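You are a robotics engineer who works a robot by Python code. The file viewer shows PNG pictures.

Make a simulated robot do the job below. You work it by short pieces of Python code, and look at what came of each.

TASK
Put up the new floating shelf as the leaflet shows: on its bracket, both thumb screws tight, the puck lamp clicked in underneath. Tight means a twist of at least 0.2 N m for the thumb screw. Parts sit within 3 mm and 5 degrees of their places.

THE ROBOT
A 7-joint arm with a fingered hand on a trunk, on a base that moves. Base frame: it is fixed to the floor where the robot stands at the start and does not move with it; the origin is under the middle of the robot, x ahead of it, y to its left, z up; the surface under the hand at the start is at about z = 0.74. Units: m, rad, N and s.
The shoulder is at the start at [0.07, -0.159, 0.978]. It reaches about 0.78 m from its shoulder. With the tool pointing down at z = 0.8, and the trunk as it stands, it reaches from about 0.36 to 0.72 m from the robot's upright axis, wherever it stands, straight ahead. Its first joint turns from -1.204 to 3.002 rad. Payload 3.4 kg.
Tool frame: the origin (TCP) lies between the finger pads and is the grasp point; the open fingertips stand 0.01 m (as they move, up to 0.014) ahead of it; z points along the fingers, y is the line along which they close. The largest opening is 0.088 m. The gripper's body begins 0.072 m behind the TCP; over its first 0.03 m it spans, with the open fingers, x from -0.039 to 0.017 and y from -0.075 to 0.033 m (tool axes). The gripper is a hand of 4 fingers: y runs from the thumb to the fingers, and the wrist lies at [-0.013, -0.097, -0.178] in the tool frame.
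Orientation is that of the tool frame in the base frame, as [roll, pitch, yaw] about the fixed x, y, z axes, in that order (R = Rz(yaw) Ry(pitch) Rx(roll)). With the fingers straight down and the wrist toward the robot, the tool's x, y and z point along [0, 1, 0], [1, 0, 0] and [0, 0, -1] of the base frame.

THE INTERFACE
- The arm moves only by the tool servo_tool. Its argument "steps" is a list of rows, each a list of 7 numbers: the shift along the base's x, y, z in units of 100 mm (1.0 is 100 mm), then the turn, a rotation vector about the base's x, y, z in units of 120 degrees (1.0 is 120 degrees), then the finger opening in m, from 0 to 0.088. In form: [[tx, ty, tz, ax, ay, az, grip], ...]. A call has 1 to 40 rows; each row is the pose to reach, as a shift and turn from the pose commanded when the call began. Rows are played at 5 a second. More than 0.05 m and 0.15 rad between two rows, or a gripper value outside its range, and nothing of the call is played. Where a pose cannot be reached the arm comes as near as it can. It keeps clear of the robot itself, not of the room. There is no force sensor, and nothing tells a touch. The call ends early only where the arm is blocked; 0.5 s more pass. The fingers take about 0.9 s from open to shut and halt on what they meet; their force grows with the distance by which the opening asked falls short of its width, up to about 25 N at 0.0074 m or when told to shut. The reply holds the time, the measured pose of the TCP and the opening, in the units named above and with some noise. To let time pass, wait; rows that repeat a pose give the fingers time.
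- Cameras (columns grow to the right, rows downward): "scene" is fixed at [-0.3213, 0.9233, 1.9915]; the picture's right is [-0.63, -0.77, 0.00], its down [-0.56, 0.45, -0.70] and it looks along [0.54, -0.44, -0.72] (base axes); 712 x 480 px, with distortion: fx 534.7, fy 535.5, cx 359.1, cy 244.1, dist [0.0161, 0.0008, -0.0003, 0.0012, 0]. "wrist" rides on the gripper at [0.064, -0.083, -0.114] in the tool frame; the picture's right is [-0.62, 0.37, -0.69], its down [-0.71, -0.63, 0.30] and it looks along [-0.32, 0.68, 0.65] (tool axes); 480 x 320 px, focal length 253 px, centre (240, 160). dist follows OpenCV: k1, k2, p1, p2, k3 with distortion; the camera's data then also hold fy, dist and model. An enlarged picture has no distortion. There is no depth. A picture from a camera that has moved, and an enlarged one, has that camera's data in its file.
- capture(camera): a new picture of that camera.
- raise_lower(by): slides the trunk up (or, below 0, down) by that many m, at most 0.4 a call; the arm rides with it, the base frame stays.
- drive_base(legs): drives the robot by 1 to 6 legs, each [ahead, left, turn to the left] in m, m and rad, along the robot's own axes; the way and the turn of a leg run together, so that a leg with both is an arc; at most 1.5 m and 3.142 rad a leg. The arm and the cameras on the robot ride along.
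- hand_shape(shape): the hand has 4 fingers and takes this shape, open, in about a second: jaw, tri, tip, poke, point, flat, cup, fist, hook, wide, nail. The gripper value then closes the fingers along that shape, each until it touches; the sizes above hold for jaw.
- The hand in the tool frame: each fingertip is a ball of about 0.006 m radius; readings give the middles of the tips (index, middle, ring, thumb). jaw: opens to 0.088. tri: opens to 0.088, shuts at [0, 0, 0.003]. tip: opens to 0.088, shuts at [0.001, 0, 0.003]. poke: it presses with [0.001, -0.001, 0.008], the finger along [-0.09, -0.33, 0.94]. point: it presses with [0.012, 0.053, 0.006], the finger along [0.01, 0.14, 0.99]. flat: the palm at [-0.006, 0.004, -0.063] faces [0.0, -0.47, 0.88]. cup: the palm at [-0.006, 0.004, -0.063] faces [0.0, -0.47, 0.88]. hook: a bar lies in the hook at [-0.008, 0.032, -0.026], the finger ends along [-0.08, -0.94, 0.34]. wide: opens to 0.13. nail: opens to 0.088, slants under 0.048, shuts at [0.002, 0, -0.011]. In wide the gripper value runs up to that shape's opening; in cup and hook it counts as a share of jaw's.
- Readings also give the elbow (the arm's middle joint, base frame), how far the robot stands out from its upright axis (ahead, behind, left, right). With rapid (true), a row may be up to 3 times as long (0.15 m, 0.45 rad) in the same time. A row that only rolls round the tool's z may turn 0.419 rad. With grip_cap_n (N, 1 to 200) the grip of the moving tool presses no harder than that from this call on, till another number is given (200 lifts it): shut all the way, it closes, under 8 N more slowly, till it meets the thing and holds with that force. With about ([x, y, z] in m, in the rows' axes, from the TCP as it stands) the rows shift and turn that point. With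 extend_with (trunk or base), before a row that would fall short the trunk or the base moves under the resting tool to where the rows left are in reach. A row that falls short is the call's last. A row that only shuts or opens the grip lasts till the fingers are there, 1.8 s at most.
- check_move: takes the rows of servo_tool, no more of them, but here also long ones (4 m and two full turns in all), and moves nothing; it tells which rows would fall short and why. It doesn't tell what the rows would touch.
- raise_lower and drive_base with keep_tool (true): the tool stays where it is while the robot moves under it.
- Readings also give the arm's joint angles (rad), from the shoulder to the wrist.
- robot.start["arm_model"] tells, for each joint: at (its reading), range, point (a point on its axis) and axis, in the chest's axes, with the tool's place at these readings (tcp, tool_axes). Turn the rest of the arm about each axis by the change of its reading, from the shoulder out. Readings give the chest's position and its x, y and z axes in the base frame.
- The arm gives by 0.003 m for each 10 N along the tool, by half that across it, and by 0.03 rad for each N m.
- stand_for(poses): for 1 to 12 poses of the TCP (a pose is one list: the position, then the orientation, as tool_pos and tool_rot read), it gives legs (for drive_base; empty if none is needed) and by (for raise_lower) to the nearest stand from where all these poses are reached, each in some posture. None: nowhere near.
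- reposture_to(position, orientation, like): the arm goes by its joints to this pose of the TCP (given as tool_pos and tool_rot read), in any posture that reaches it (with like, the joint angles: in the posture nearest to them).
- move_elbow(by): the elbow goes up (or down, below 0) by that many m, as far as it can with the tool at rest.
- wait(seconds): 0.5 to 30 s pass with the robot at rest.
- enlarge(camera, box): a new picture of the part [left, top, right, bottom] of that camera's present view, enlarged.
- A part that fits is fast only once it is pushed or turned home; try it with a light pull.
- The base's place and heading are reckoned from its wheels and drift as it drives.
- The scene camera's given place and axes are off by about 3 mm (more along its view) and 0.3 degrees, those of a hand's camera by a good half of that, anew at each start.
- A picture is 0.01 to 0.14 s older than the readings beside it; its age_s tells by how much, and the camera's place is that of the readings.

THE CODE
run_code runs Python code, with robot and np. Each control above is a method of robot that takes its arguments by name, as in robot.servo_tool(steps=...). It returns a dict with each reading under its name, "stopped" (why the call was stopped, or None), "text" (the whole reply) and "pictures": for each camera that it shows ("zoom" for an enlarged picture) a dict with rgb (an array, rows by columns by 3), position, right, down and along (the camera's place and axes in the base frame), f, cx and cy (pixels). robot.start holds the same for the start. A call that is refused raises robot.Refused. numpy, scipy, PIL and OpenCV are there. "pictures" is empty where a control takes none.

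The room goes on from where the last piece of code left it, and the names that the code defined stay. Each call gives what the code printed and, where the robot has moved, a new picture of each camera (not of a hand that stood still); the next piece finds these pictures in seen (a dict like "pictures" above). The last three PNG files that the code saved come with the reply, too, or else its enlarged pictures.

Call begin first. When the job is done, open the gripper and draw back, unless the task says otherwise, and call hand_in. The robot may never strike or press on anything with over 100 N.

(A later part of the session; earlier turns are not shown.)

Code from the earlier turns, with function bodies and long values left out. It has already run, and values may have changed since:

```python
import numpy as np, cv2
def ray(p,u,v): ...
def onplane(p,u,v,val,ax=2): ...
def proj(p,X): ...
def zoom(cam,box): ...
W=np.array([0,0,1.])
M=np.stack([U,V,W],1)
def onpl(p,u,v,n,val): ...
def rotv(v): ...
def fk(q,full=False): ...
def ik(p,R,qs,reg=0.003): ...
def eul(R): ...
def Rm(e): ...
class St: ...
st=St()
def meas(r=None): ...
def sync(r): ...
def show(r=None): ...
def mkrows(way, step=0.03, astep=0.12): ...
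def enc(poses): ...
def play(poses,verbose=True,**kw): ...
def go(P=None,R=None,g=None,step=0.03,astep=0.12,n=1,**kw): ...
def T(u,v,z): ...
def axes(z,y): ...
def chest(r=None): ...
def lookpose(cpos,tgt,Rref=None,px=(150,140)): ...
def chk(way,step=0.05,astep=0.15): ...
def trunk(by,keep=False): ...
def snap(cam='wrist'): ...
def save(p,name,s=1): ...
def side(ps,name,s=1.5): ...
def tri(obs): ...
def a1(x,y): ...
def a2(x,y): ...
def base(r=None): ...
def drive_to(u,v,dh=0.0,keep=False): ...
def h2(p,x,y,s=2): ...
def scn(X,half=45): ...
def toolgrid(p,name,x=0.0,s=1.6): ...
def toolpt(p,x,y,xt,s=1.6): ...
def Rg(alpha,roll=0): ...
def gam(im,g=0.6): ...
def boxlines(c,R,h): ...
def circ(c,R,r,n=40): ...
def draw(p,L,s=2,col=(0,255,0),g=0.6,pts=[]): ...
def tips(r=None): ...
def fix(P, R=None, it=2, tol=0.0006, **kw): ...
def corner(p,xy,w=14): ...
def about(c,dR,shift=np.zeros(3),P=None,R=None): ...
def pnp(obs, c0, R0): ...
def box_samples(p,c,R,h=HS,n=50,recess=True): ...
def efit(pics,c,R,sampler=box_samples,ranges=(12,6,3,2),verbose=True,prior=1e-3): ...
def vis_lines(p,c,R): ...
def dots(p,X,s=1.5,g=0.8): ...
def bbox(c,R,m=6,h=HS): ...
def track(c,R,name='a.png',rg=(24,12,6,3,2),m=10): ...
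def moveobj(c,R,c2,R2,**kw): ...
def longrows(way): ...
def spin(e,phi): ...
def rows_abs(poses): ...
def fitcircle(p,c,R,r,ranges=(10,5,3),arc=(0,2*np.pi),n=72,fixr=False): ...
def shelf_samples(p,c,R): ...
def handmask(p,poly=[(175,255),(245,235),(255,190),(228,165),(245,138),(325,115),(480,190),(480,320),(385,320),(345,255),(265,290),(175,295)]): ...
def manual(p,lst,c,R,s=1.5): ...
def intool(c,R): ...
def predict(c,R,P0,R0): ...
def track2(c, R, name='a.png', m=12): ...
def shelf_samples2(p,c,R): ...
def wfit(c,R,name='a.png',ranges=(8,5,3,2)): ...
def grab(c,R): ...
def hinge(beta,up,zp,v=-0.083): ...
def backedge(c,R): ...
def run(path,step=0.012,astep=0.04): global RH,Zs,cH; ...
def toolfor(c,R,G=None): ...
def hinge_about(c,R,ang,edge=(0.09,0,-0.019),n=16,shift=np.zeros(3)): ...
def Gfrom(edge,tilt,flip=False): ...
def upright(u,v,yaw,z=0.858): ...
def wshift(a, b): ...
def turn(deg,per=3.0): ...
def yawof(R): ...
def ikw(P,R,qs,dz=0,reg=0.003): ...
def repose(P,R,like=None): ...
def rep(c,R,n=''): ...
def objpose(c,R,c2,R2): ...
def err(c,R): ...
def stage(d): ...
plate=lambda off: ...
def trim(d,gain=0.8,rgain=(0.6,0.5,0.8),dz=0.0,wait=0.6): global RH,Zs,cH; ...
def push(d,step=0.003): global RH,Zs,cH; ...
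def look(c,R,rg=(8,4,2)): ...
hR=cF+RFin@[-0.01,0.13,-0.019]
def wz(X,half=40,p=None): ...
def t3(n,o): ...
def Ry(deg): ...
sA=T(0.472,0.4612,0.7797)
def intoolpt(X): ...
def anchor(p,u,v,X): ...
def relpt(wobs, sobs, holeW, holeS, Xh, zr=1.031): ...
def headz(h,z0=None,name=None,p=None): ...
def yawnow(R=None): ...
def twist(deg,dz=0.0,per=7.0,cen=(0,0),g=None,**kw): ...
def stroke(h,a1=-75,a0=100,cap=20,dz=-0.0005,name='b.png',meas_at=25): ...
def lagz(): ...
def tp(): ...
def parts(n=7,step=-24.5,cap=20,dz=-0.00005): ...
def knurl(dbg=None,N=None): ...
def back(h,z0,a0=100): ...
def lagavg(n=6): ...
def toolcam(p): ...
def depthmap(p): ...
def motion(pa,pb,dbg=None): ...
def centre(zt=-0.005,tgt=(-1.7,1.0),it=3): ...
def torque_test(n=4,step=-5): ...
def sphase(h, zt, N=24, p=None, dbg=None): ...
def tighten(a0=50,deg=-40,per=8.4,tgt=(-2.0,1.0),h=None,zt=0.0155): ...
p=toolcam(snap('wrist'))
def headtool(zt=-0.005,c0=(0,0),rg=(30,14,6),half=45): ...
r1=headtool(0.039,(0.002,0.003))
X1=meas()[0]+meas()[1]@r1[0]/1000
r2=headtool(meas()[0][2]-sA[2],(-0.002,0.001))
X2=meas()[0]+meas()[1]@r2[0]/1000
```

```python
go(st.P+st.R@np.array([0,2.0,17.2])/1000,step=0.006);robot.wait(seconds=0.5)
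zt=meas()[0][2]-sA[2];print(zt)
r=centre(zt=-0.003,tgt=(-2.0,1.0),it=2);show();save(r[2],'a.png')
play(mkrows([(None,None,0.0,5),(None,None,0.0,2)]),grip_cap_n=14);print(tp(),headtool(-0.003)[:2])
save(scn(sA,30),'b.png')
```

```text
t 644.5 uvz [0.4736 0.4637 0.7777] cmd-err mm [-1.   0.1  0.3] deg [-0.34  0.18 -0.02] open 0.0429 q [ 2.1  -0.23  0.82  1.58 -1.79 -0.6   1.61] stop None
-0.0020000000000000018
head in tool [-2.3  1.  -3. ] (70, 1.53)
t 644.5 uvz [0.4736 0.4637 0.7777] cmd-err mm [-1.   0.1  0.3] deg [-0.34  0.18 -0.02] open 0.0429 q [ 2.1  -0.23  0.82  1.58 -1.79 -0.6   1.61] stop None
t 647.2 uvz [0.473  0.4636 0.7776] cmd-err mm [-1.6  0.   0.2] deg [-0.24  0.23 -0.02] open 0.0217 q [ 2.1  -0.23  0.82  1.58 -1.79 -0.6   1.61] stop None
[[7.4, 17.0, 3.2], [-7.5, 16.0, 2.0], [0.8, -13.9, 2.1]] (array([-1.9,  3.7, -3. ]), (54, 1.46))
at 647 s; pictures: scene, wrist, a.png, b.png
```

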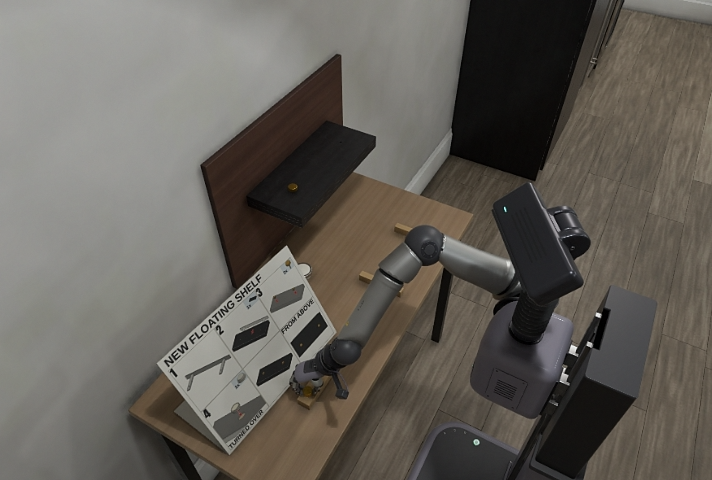

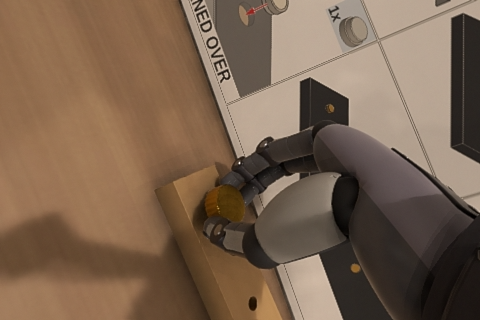

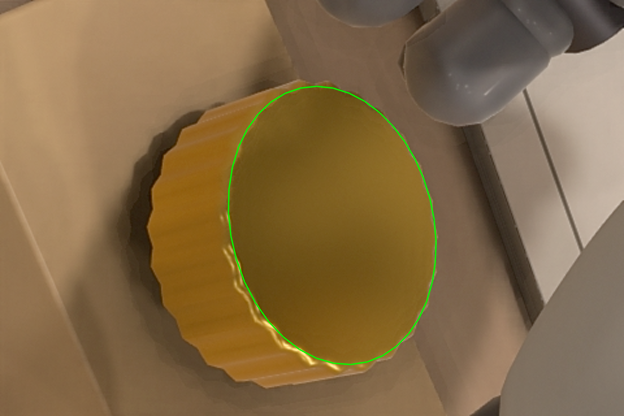

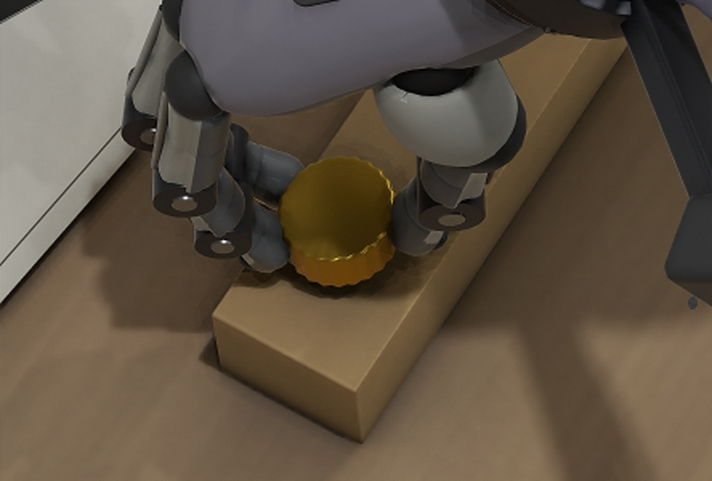

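```python
play(mkrows([(None,None,0.03,3),(None,None,0.036,2)]),verbose=False);robot.wait(seconds=0.5)
print(headtool(-0.003)[:2])
go(st.P+st.R@np.array([0,-0.0025,0.0003]),n=3,verbose=False);r=headtool(-0.003);print(r[:2]);pa=scn(sA,20)
play(mkrows([(None,None,0.0,5),(None,None,0.0,2)]),grip_cap_n=14);r2=headtool(-0.003);print(tp(),r2[:2]);pb=scn(sA,20)
save(np.hstack([r[2],r2[2]]),'a.png');save(np.hstack([pa['rgb'],pb['rgb']]),'b.png')
```

```text
(array([-2.2,  2.1, -3. ]), (70, 1.32))
(array([ 3.3, -1.3, -3. ]), (43, 1.03))
t 653.2 uvz [0.4719 0.462  0.7752] cmd-err mm [-0.4 -0.5 -1.9] deg [-0.24  0.23 -0.02] open 0.0227 q [ 2.09 -0.22  0.83  1.59 -1.82 -0.61  1.63] stop None
[[7.0, 16.8, 3.1], [-8.1, 16.2, 1.8], [-0.2, -13.2, 1.9]] (array([ 2.7, -1.6, -3. ]), (37, 1.11))
at 653 s; pictures: scene, wrist, a.png, b.png
```

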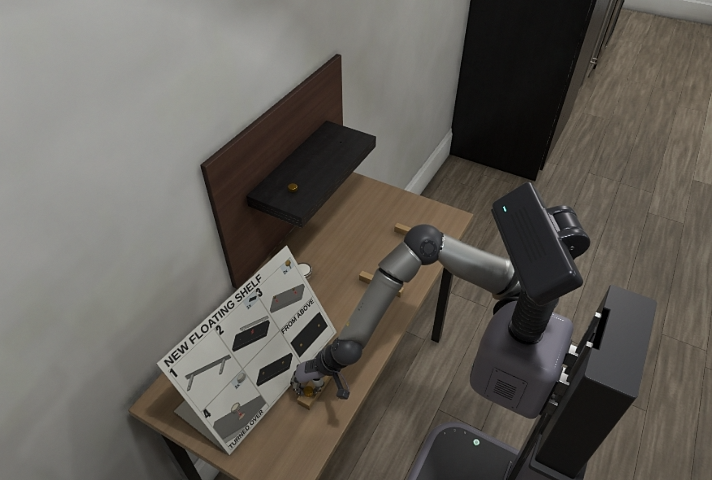

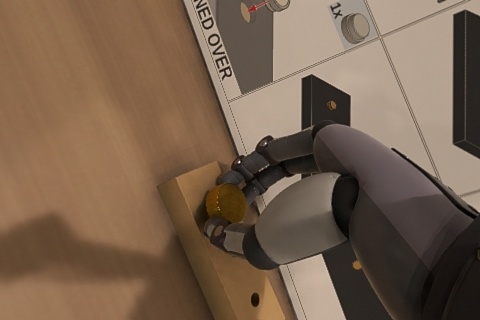

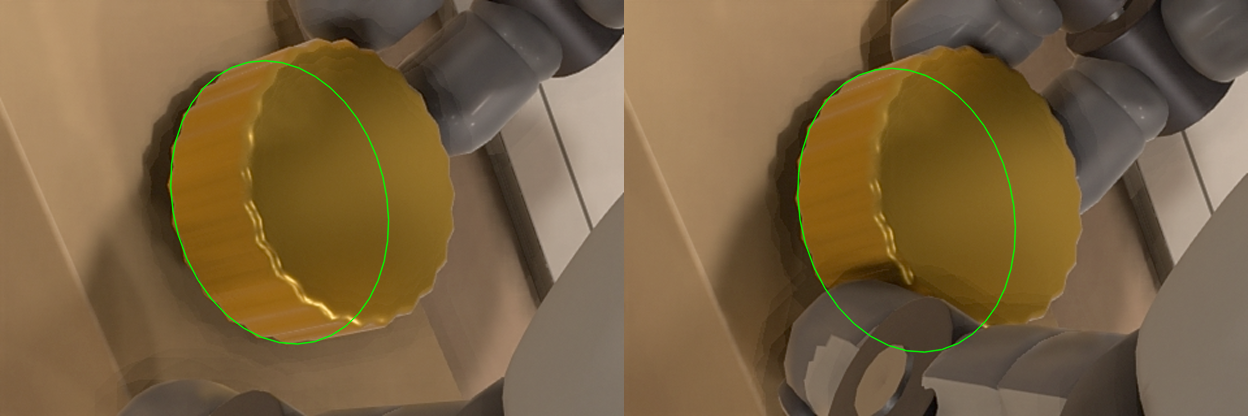

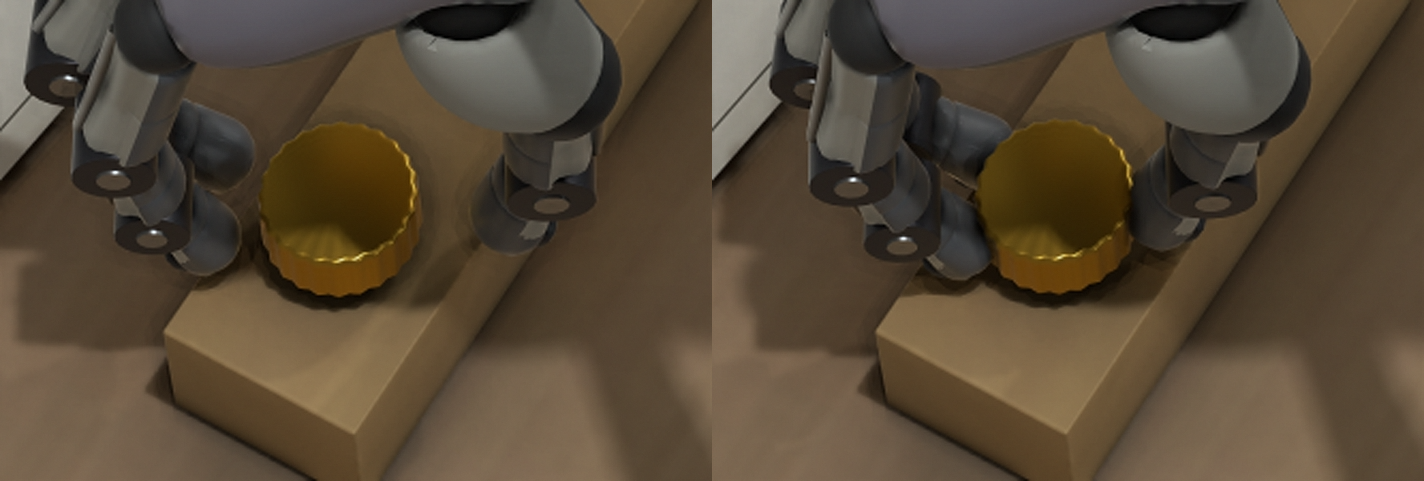

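```python
go(st.P+0.035*W,step=0.005);go(st.P+0.03*W,step=0.01);print(tp())
p=toolcam(zoom('wrist',[150,165,270,245]))
save(draw(p,[circ(np.array([-0.002,0.003,-0.004]),np.eye(3),0.0121),np.array([[-0.002,0.003,-0.004],[-0.002,0.003,0.03]])],2,g=0.7),'a.png')
save(scn(meas()[0]-0.01*W,25),'b.png')
```

```text
t 655.0 uvz [0.4721 0.4625 0.812 ] cmd-err mm [-0.2  0.  -0.1] deg [-0.34  0.18 -0.02] open 0.0227 q [ 2.17 -0.18  0.88  1.61 -1.7  -0.64  1.52] stop None
t 656.1 uvz [0.472  0.4624 0.8425] cmd-err mm [-0.4 -0.1  0.4] deg [-0.34  0.18 -0.02] open 0.0227 q [ 2.22 -0.15  0.92  1.62 -1.6  -0.67  1.42] stop None
[[7.0, 16.8, 3.1], [-8.1, 16.2, 1.8], [-0.2, -13.2, 1.9]]
at 656 s; pictures: scene, wrist, a.png, b.png
```

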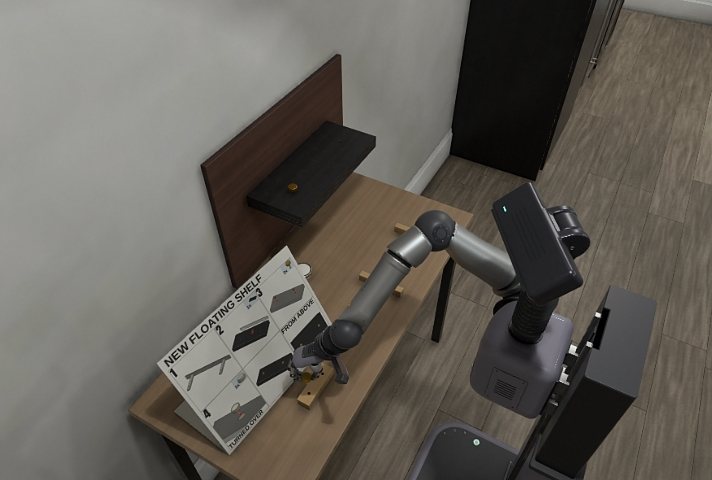

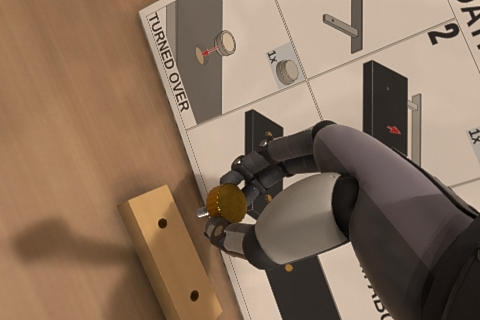

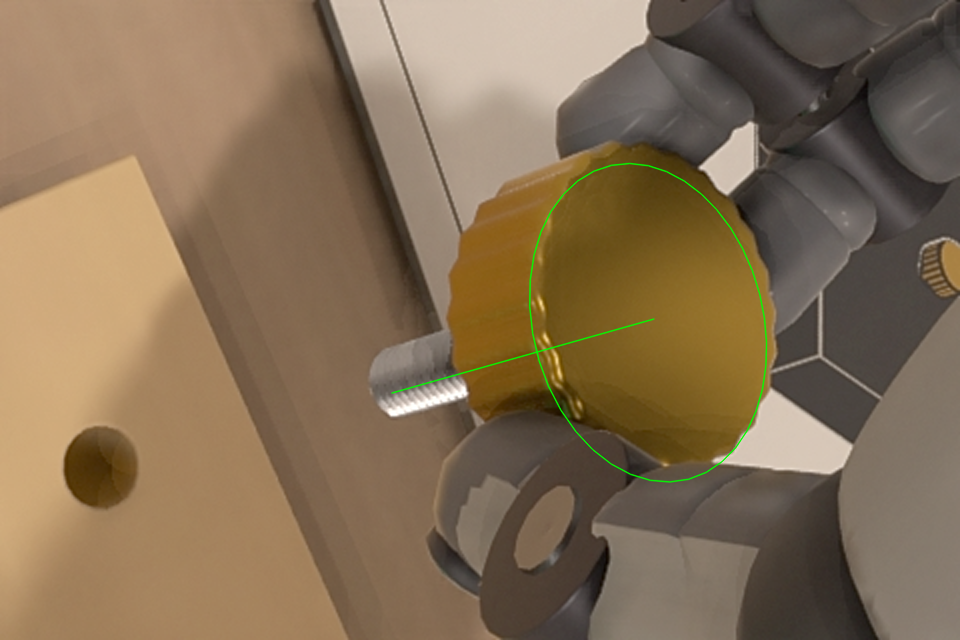

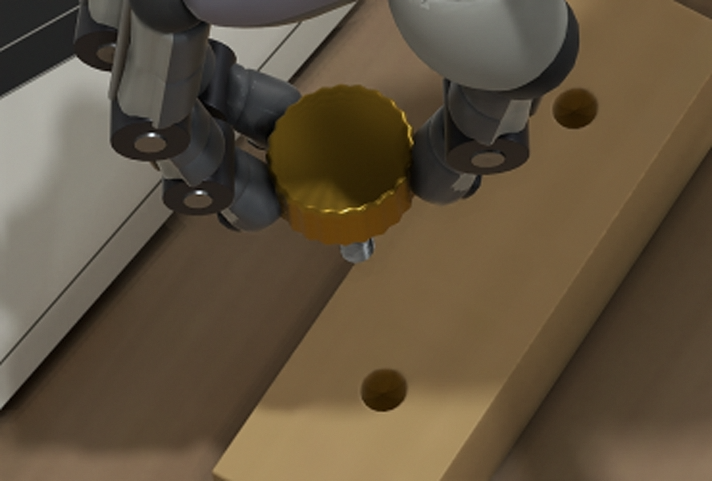

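```python
go(T(0.45,0.44,0.94),step=0.025,verbose=False);trunk(0.175)
go(T(0.46,0.30,1.13),step=0.025,verbose=False);go(T(0.60,0.16,1.13),step=0.025)
print({k:v for k,v in st.r.items() if 'stand' in k or 'out' in k})
drive_to(0.0,-0.07);drive_to(0.149,-0.07);print(tp())
```

```text
t 660.1 uvz [0.4519 0.439  1.1135] cmd-err mm [0. 0. 0.] deg [0. 0. 0.] open 0.0215 q [ 2.39  0.04  1.08  1.72 -1.4  -0.82  1.23] stop None
t 665.0 uvz [0.5987 0.1609 1.13  ] cmd-err mm [-1.3  0.9  0. ] deg [ 0.2  -0.16  0.06] open 0.02 q [ 2.24  0.68  0.95  1.5  -1.22 -0.83  0.26] stop None
{"joints allow a turn about the tool's z of": [2.269, -1.222], 'stands out': [0.647, 0.257, 0.26, 0.395]}
t 667.6 uvz [ 0.5952 -0.1802  1.1306] cmd-err mm [0. 0. 0.] deg [0. 0. 0.] open 0.0197 q [ 2.24  0.68  0.95  1.5  -1.22 -0.83  0.26] stop None
base (array([-0.0038, -0.0711]), np.float64(0.005027564561247533))
t 669.7 uvz [ 0.7584 -0.1779  1.1311] cmd-err mm [0. 0. 0.] deg [0. 0. 0.] open 0.0212 q [ 2.24  0.68  0.95  1.5  -1.22 -0.84  0.26] stop None
base (array([ 0.1606, -0.0667]), np.float64(0.003027564561247531))
[[7.0, 16.8, 3.1], [-7.0, 15.7, 3.0], [-1.2, -14.1, 2.2]]
at 670 s; pictures: scene, wrist
```

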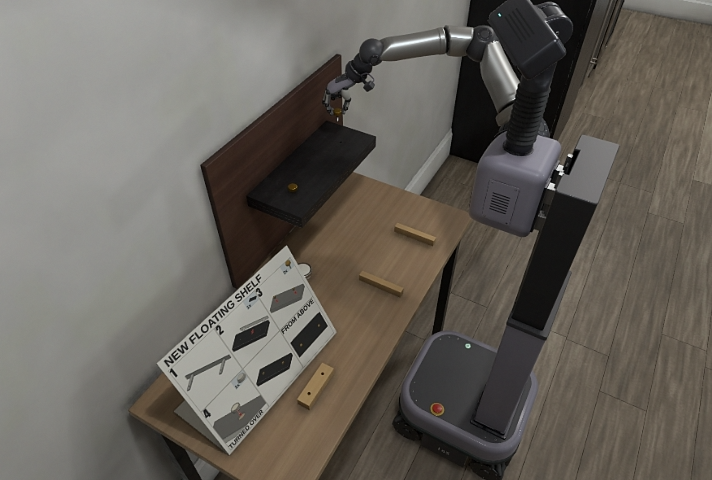

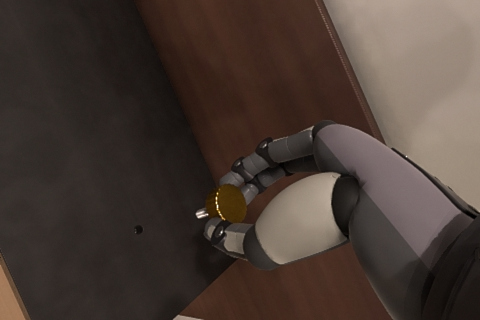

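```python
p=snap('wrist');Xh=onplane(p,138,230,1.030);print('hole robot frame',Xh@M, 'hR',hR@M)
tipT=np.array([-0.002,0.004,0.031])
go(Xh+0.018*W-Ry(25)@tipT,Ry(25),step=0.012);robot.wait(seconds=0.5)
pw=zoom('wrist',[160,180,250,240]);ps=scn(hR+0.022*W,22)
save(draw(pw,[circ(Xh,M,0.004)],2,g=0.55),'a.png');save(draw(ps,[circ(hR,M,0.004)],1.5,g=0.55),'b.png')
```

```text
hole robot frame [ 0.7484 -0.1766  1.03  ] hR [ 0.7527 -0.1887  1.0327]
t 671.2 uvz [ 0.7428 -0.1779  1.0794] cmd-err mm [-1.1 -1.4  0.4] deg [-0.14  0.16  0.05] open 0.0213 q [ 2.23  0.71  0.85  1.64 -1.33 -0.7   0.38] stop None
at 672 s; pictures: scene, wrist, a.png, b.png
```

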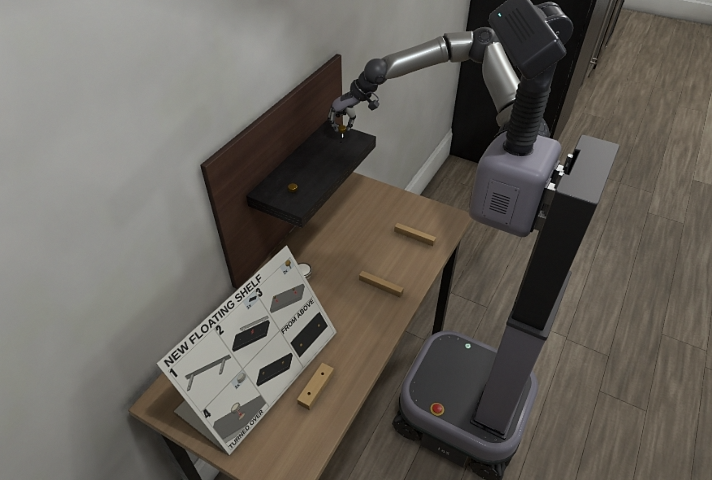

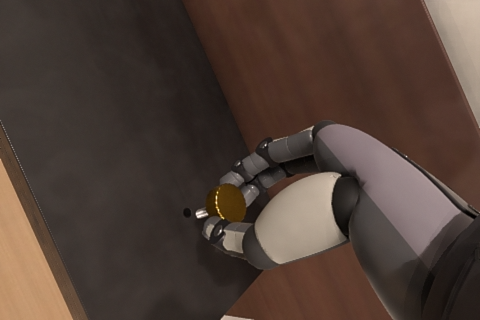

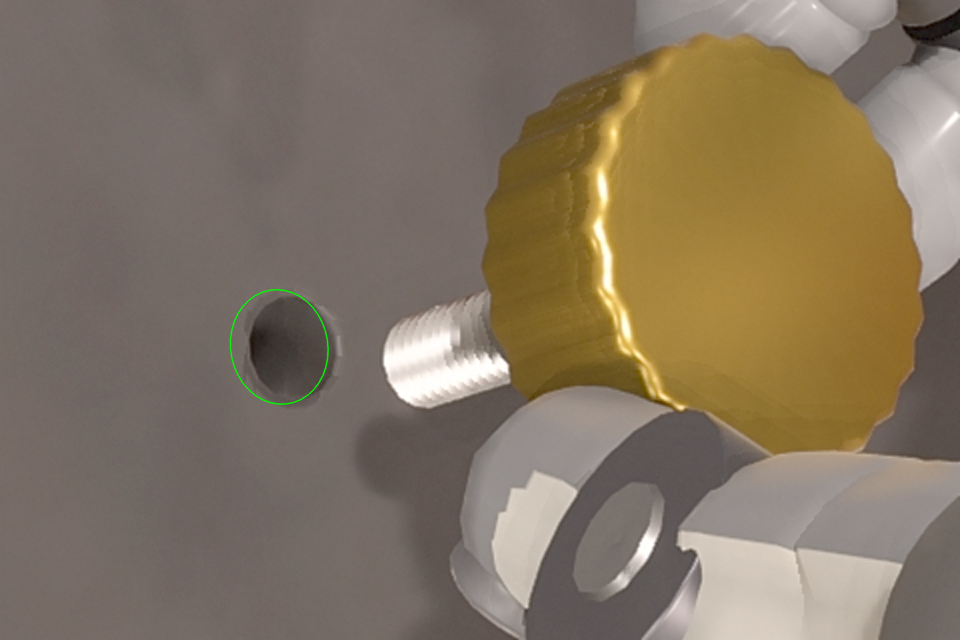

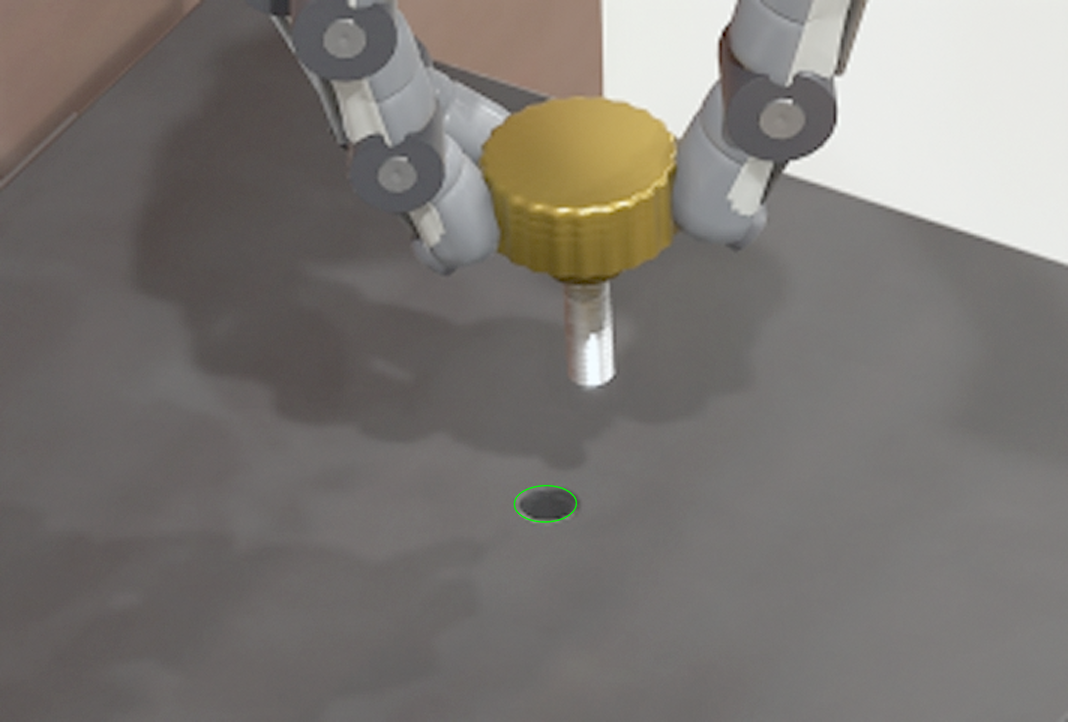

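```python
hW=h2(pw,293,350,2);hS=h2(ps,547,504,1.5);print(hW[1:],hS[1:])
t_,e,Xw=relpt(h2(pw,421,362,2),h2(ps,591,374,1.5),hW,hS,hR,1.030);print('tip',t_@M*1000,e,Xw@M)
h_,e,_=relpt(h2(pw,761,250,2),h2(ps,580,154,1.5),hW,hS,hR,1.030);print('head',h_@M*1000,e)
ax=h_-t_;print(np.linalg.norm(ax),np.degrees(ax@M/np.linalg.norm(ax)))
print('tip in tool',intoolpt(Xw+t_)*1000,'head in tool',intoolpt(Xw+h_)*1000)
hRs=onplane(*hS,1.0327);print(hRs@M)
```

```text
(146.25, 174.75) (364.5, 335.8333333333333)
tip [-5.801  -1.9472 20.8709] [0.2 0.2] [ 0.7493 -0.1774  1.03  ]
head [-5.8614 -0.8581 54.3331] [0. 0.]
0.03347993613869129 [-0.1033  1.8639 57.2654]
tip in tool [-1.492   0.113  28.5303] head in tool [-0.5132  0.3993 -4.9341]
[ 0.7524 -0.1888  1.0327]
at 672 s; pictures: none, as the robot has not moved
```

```python
a=ax/np.linalg.norm(ax);dR=rotv(np.cross(a,W)*0.8)
c=st.P+st.R@intoolpt(Xw+t_)
P2,R2=about(c,dR,T(0.0058,0.0019,0.0))
go(P2,R2,n=3,verbose=False);go(st.P-0.0155*W,step=0.005);robot.wait(seconds=0.5)
pw=zoom('wrist',[160,180,250,240]);ps=scn(hR+0.016*W,22)
save(draw(pw,[],2,g=0.55),'a.png');save(draw(ps,[],1.5,g=0.55),'b.png');print(proj(ps,hRs)*1.5)
```

```text
t 674.0 uvz [ 0.75   -0.1761  1.0646] cmd-err mm [ 0.3 -0.7  1.1] deg [0.07 0.1  0.05] open 0.0213 q [ 2.18  0.7   0.84  1.61 -1.32 -0.65  0.37] stop None
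[546.2094 468.7717]
at 675 s; pictures: scene, wrist, a.png, b.png
```

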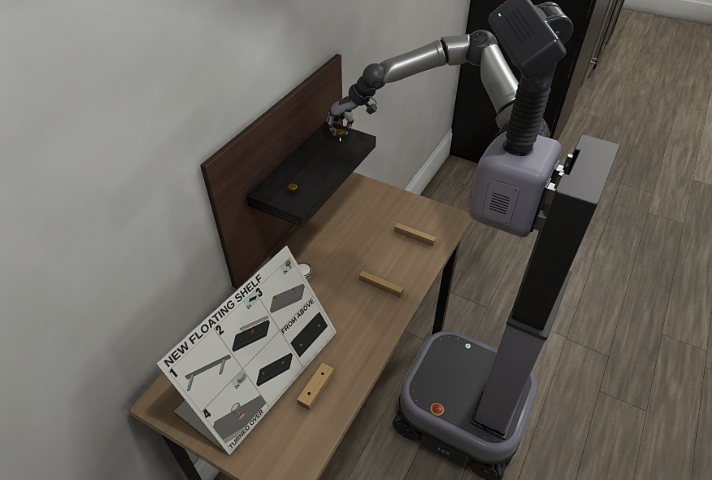

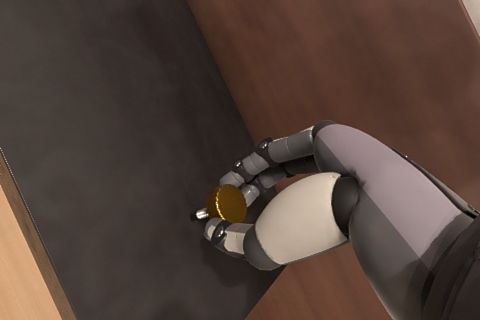

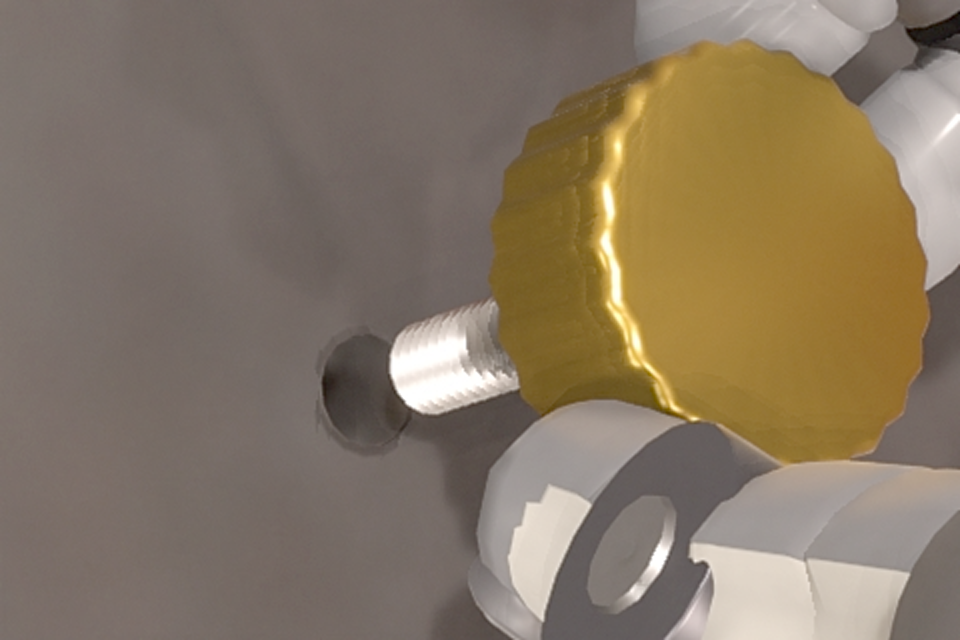

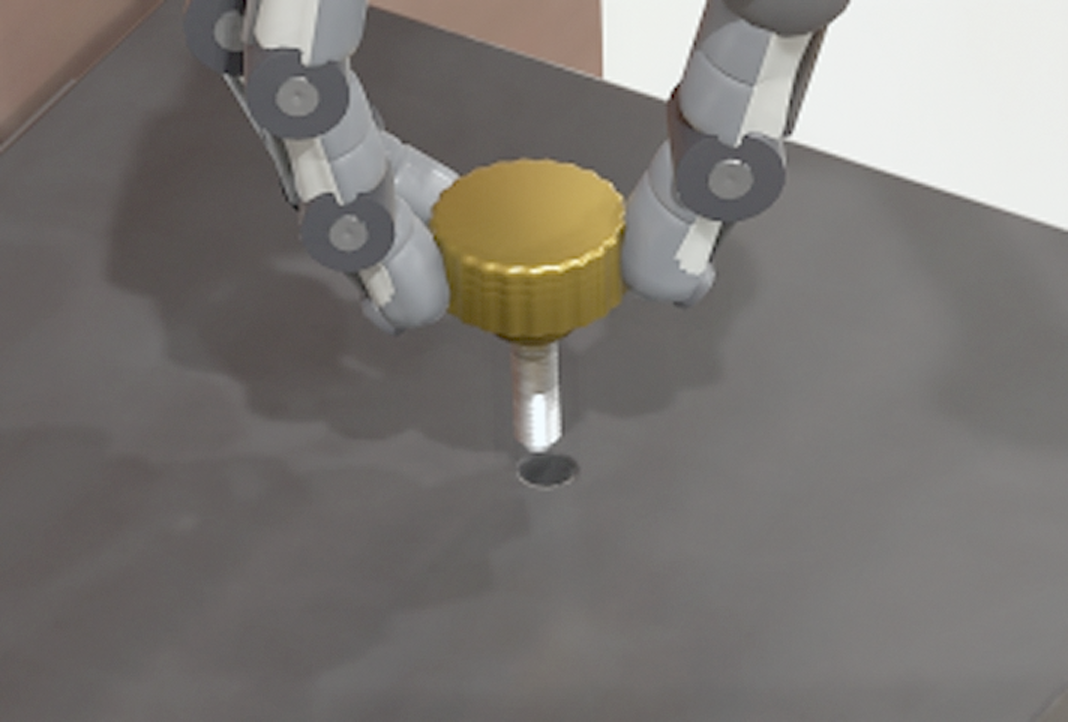

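```python
hW=h2(pw,368,390,2);hS=h2(ps,547,470,1.5)
t_,e,Xw=relpt(h2(pw,427,368,2),h2(ps,539,437,1.5),hW,hS,hR,1.030);print('tip',t_@M*1000,e,Xw@M)
h_,e,_=relpt(h2(pw,768,255,2),h2(ps,529,214,1.5),hW,hS,hR,1.030);print('head',h_@M*1000,e)
ax=h_-t_;print(np.linalg.norm(ax),np.degrees(ax@M/np.linalg.norm(ax)))
d=-t_.copy();d[2]=-(t_[2]-0.002)
go(st.P+d,n=3);robot.wait(seconds=0.5)
pw=zoom('wrist',[160,180,250,240]);ps=scn(hR+0.016*W,22)
save(draw(pw,[],2,g=0.55),'a.png');save(draw(ps,[],1.5,g=0.55),'b.png')
```

```text
tip [ 1.2479 -0.0911  4.7676] [0.2 0.2] [ 0.7501 -0.1758  1.03  ]
head [ 1.4124  0.0244 38.3753] [0.2 0.2]
0.033608267676356426 [ 0.2805  0.197  57.2948]
t 675.7 uvz [ 0.7474 -0.1779  1.0609] cmd-err mm [-1.2 -2.7  0.1] deg [0.07 0.1  0.05] open 0.0213 q [ 2.17  0.72  0.86  1.62 -1.35 -0.65  0.38] stop None
at 676 s; pictures: scene, wrist, a.png, b.png
```

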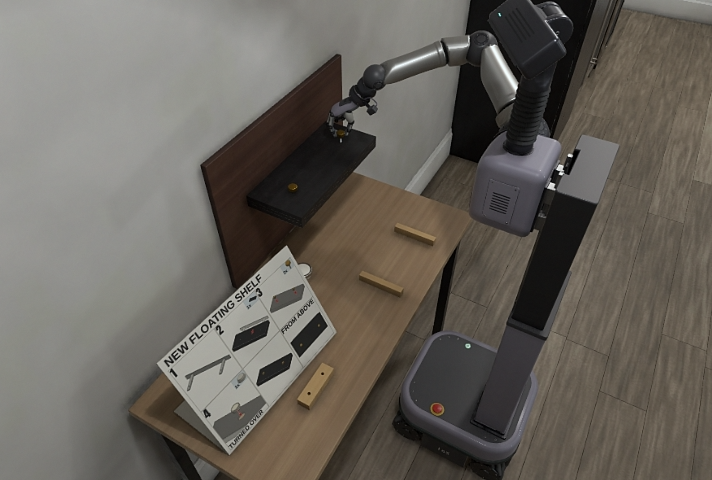

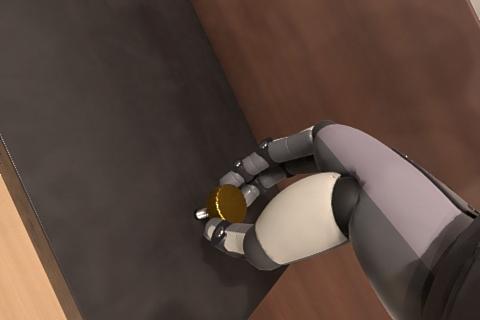

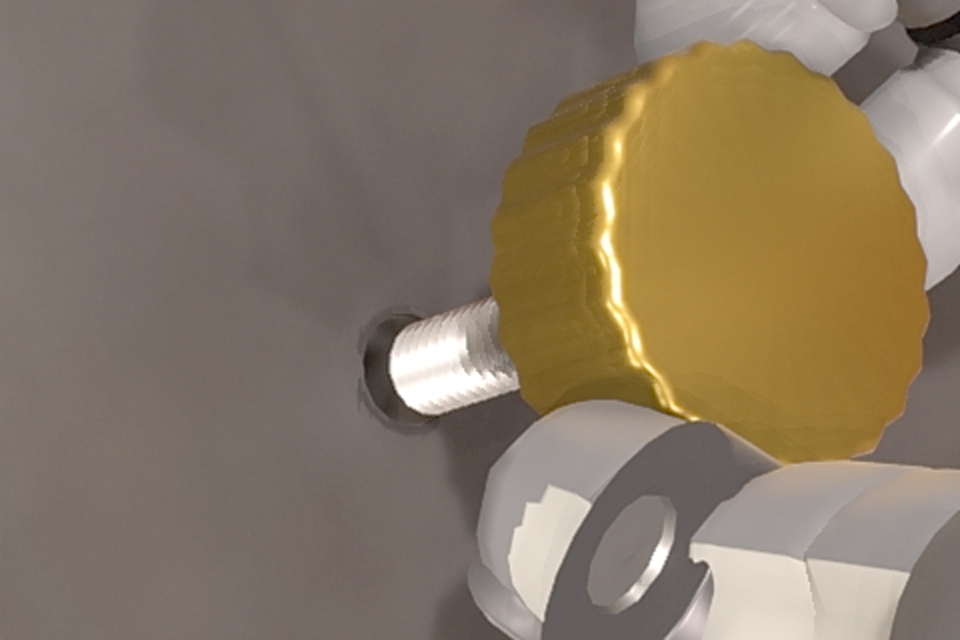

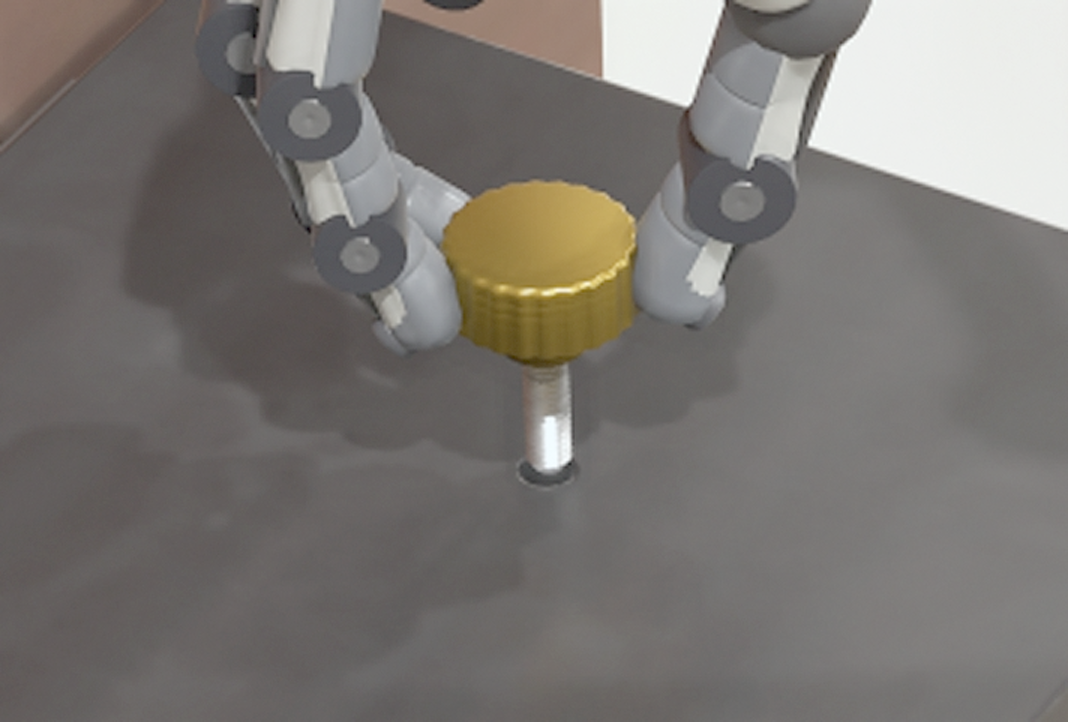

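```python
hRs=onplane(*h2(ps,548,471,1.5),1.0327);print(hRs@M)
print(headz(hRs));prev=None
for k in range(7):
    go(st.P-0.0025*W,n=2,verbose=False);robot.wait(seconds=0.5);hz=headz(hRs,name='b.png');print(k,hz,((meas()[0]-st.P)@M*1000).round(1))
    if prev is not None and prev-hz[0]<1.0:break
    prev=hz[0]
show();print(tp())
```

```text
[ 0.752  -0.1886  1.0327]
(np.float64(35.72), np.float64(24.54))
0 (np.float64(33.91), np.float64(22.72)) [-0.9 -1.6  0.5]
1 (np.float64(30.97), np.float64(19.99)) [-0.3 -1.6  0.9]
2 (np.float64(29.61), np.float64(18.39)) [ 0.8 -1.4 -0.9]
3 (np.float64(26.89), np.float64(15.88)) [-0.  -1.4  1.8]
4 (np.float64(21.88), np.float64(10.6)) [-0.4 -0.4 -0.4]
5 (np.float64(19.82), np.float64(8.53)) [ 0.6 -2.2 -2. ]
6 (np.float64(19.82), np.float64(8.53)) [-0.2 -0.2 -0.2]
t 685.1 uvz [ 0.7483 -0.1755  1.0431] cmd-err mm [-0.2 -0.2 -0.2] deg [-0.04  0.05 -0.01] open 0.0208 q [ 2.15  0.7   0.83  1.63 -1.37 -0.61  0.41] stop None
[[7.7, 15.9, 2.3], [-7.0, 15.1, 3.2], [0.4, -14.7, 3.2]]
at 686 s; pictures: scene, wrist, b.png
```

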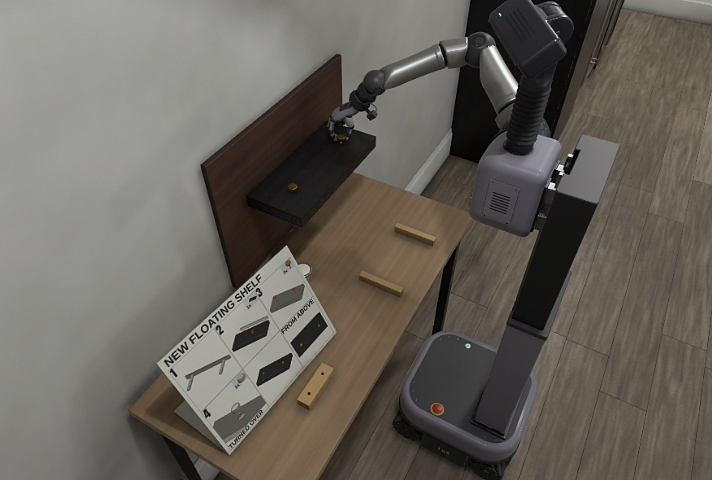

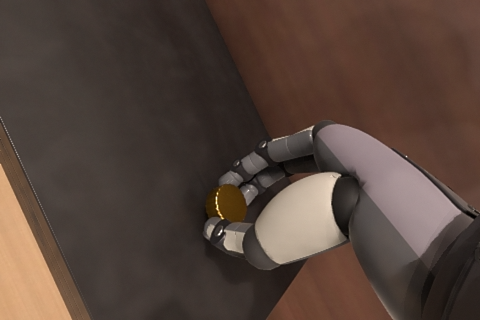

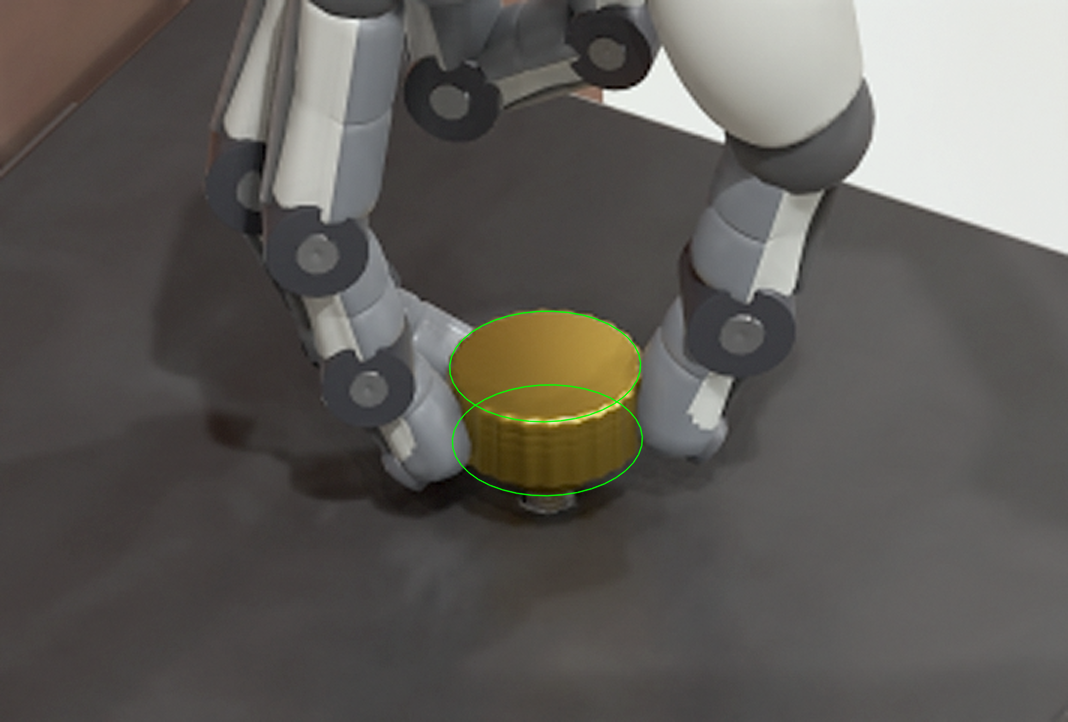

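```python
twist(-100,-0.0003,per=5,verbose=True);print(lagz(),tp())
st.g=0.02;play(mkrows([(None,None,0.042,3),(st.P+0.0015*W,None,None,1)]),verbose=False)
twist(25-yawnow(),per=8.4,verbose=False);hz=headz(hRs,name='b.png');print(hz)
r=centre(zt=-0.005,tgt=(-2.0,1.0),it=1);save(r[2],'a.png');show()
logR=[hz]
```

```text
t 690.1 uvz [ 0.7478 -0.1741  1.0441] cmd-err mm [-0.7  1.1  1.1] deg [ 0.21  0.36 -0.16] open 0.0208 q [ 2.13  0.12  0.68  1.26 -1.3  -1.44  2.17] stop None
-0.16 [[7.1, 16.0, 2.6], [-8.4, 15.0, 3.0], [-0.6, -14.7, 2.5]]
(np.float64(19.6), np.float64(9.68))
head in tool [-1.2  1.4 -5. ] (67, 1.58)
head in tool [-1.2  1.  -5. ] (70, 1.81)
t 696.0 uvz [ 0.7496 -0.1751  1.0459] cmd-err mm [ 1.1 -0.5  1.4] deg [ 0.29 -0.24  0.04] open 0.0419 q [ 2.16  0.7   0.82  1.62 -1.36 -0.59  0.4 ] stop None
at 696 s; pictures: scene, wrist, b.png, a.png
```

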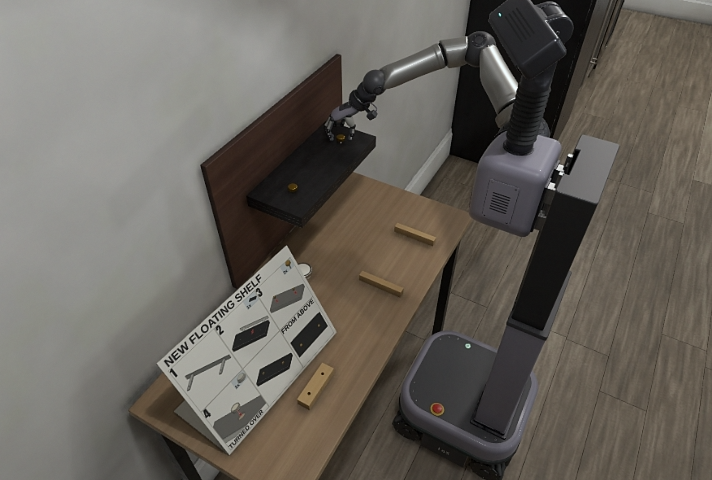

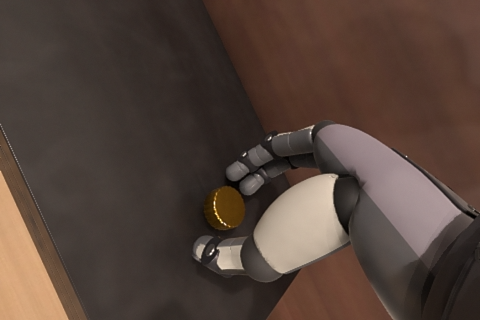

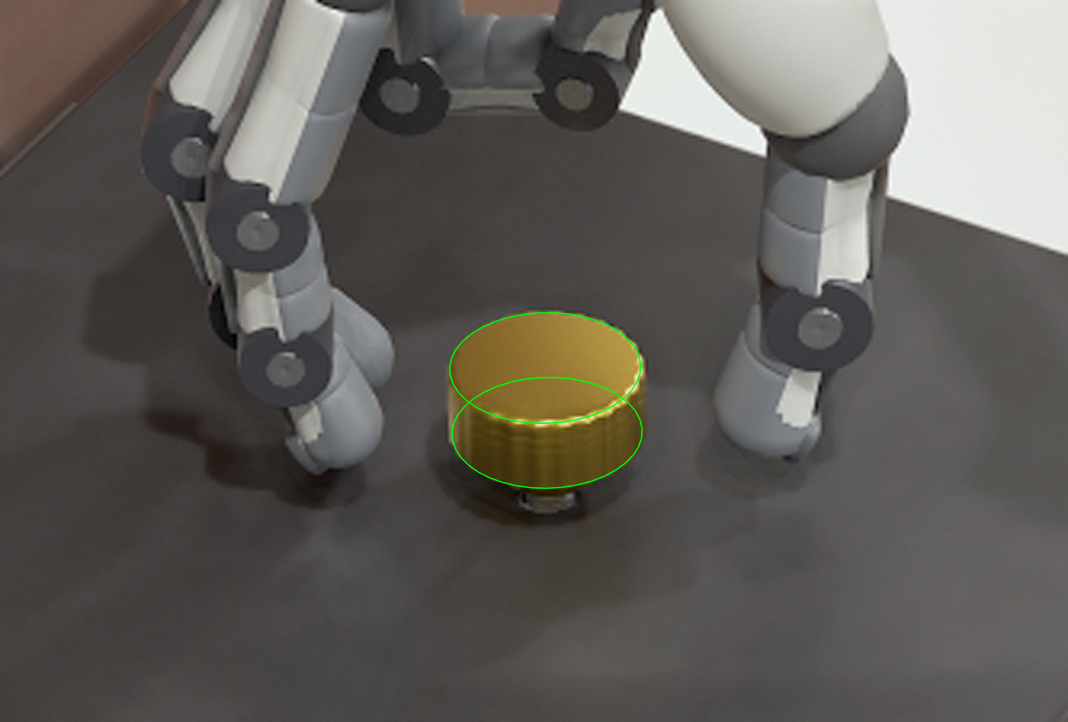

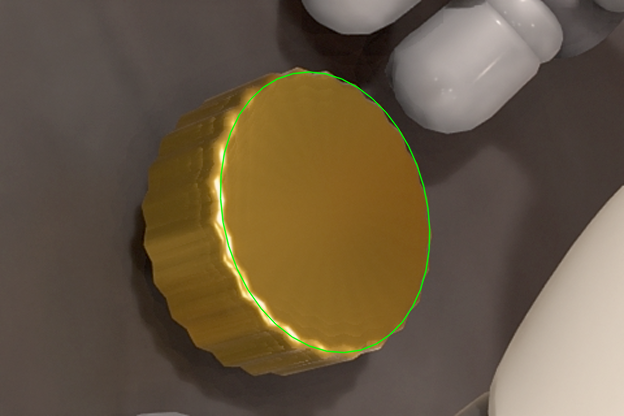

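```python
twist.__defaults__=(0.0,7.0,(-0.002,0.0012),None)
def stroke(h,a1=-75,a0=100,cap=20,dz=-0.0005,name='b.png',meas_at=25):
    play(mkrows([(None,None,0.0,4),(None,None,0.0,1),(st.P-0.0005*W,None,0.0,1)]),verbose=False,grip_cap_n=cap);o1=st.r['opening']
    ok=twist(a1-yawnow(),dz,per=7,verbose=False)
    lag=lagz();ft2=tp();o2=st.r['opening']
    st.g=0.02;play(mkrows([(None,None,0.042,3),(st.P+0.0005*W,None,None,1)]),verbose=False)
    twist(meas_at-yawnow(),per=8.4,verbose=False)
    hz=headz(h,name=name);ht=headtool(-0.004,(-0.002,0.001),rg=(20,10,5))[0]
    if a0 is not None:twist(a0-yawnow(),per=8.4,verbose=False)
    print('t',st.r['time'],'head',[float(x) for x in hz],'lag',lag,'open',o1,o2,'tips',ft2,'ht',ht,'z',meas()[0][2],ok)
    return hz
twist(100-yawnow(),per=8.4,verbose=False);print(headtool(-0.004,(-0.002,0.001))[:2])
for k in range(3):logR.append(stroke(hRs))
```

```text
(array([-3.8,  5.7, -4. ]), (64, 2.05))
t 714.3 head [19.14, 9.45] lag 0.12 open 0.0202 0.0172 tips [[8.4, 14.0, 2.7], [-7.5, 16.0, 2.9], [0.8, -14.2, 2.0]] ht [-2.4  3.2 -4. ] z 1.0433 True
t 730.5 head [18.68, 8.76] lag 0.07 open 0.0219 0.0185 tips [[6.8, 14.2, 3.5], [-7.1, 15.9, 2.7], [-0.1, -14.0, 1.8]] ht [-3.   3.6 -4. ] z 1.0439 True
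t 746.3 head [18.22, 8.3] lag 0.12 open 0.0192 0.0188 tips [[7.1, 14.0, 3.4], [-7.5, 16.1, 1.8], [-0.6, -13.9, 2.4]] ht [-2.7  2.9 -4. ] z 1.0439 True
at 746 s; pictures: scene, wrist, b.png
```

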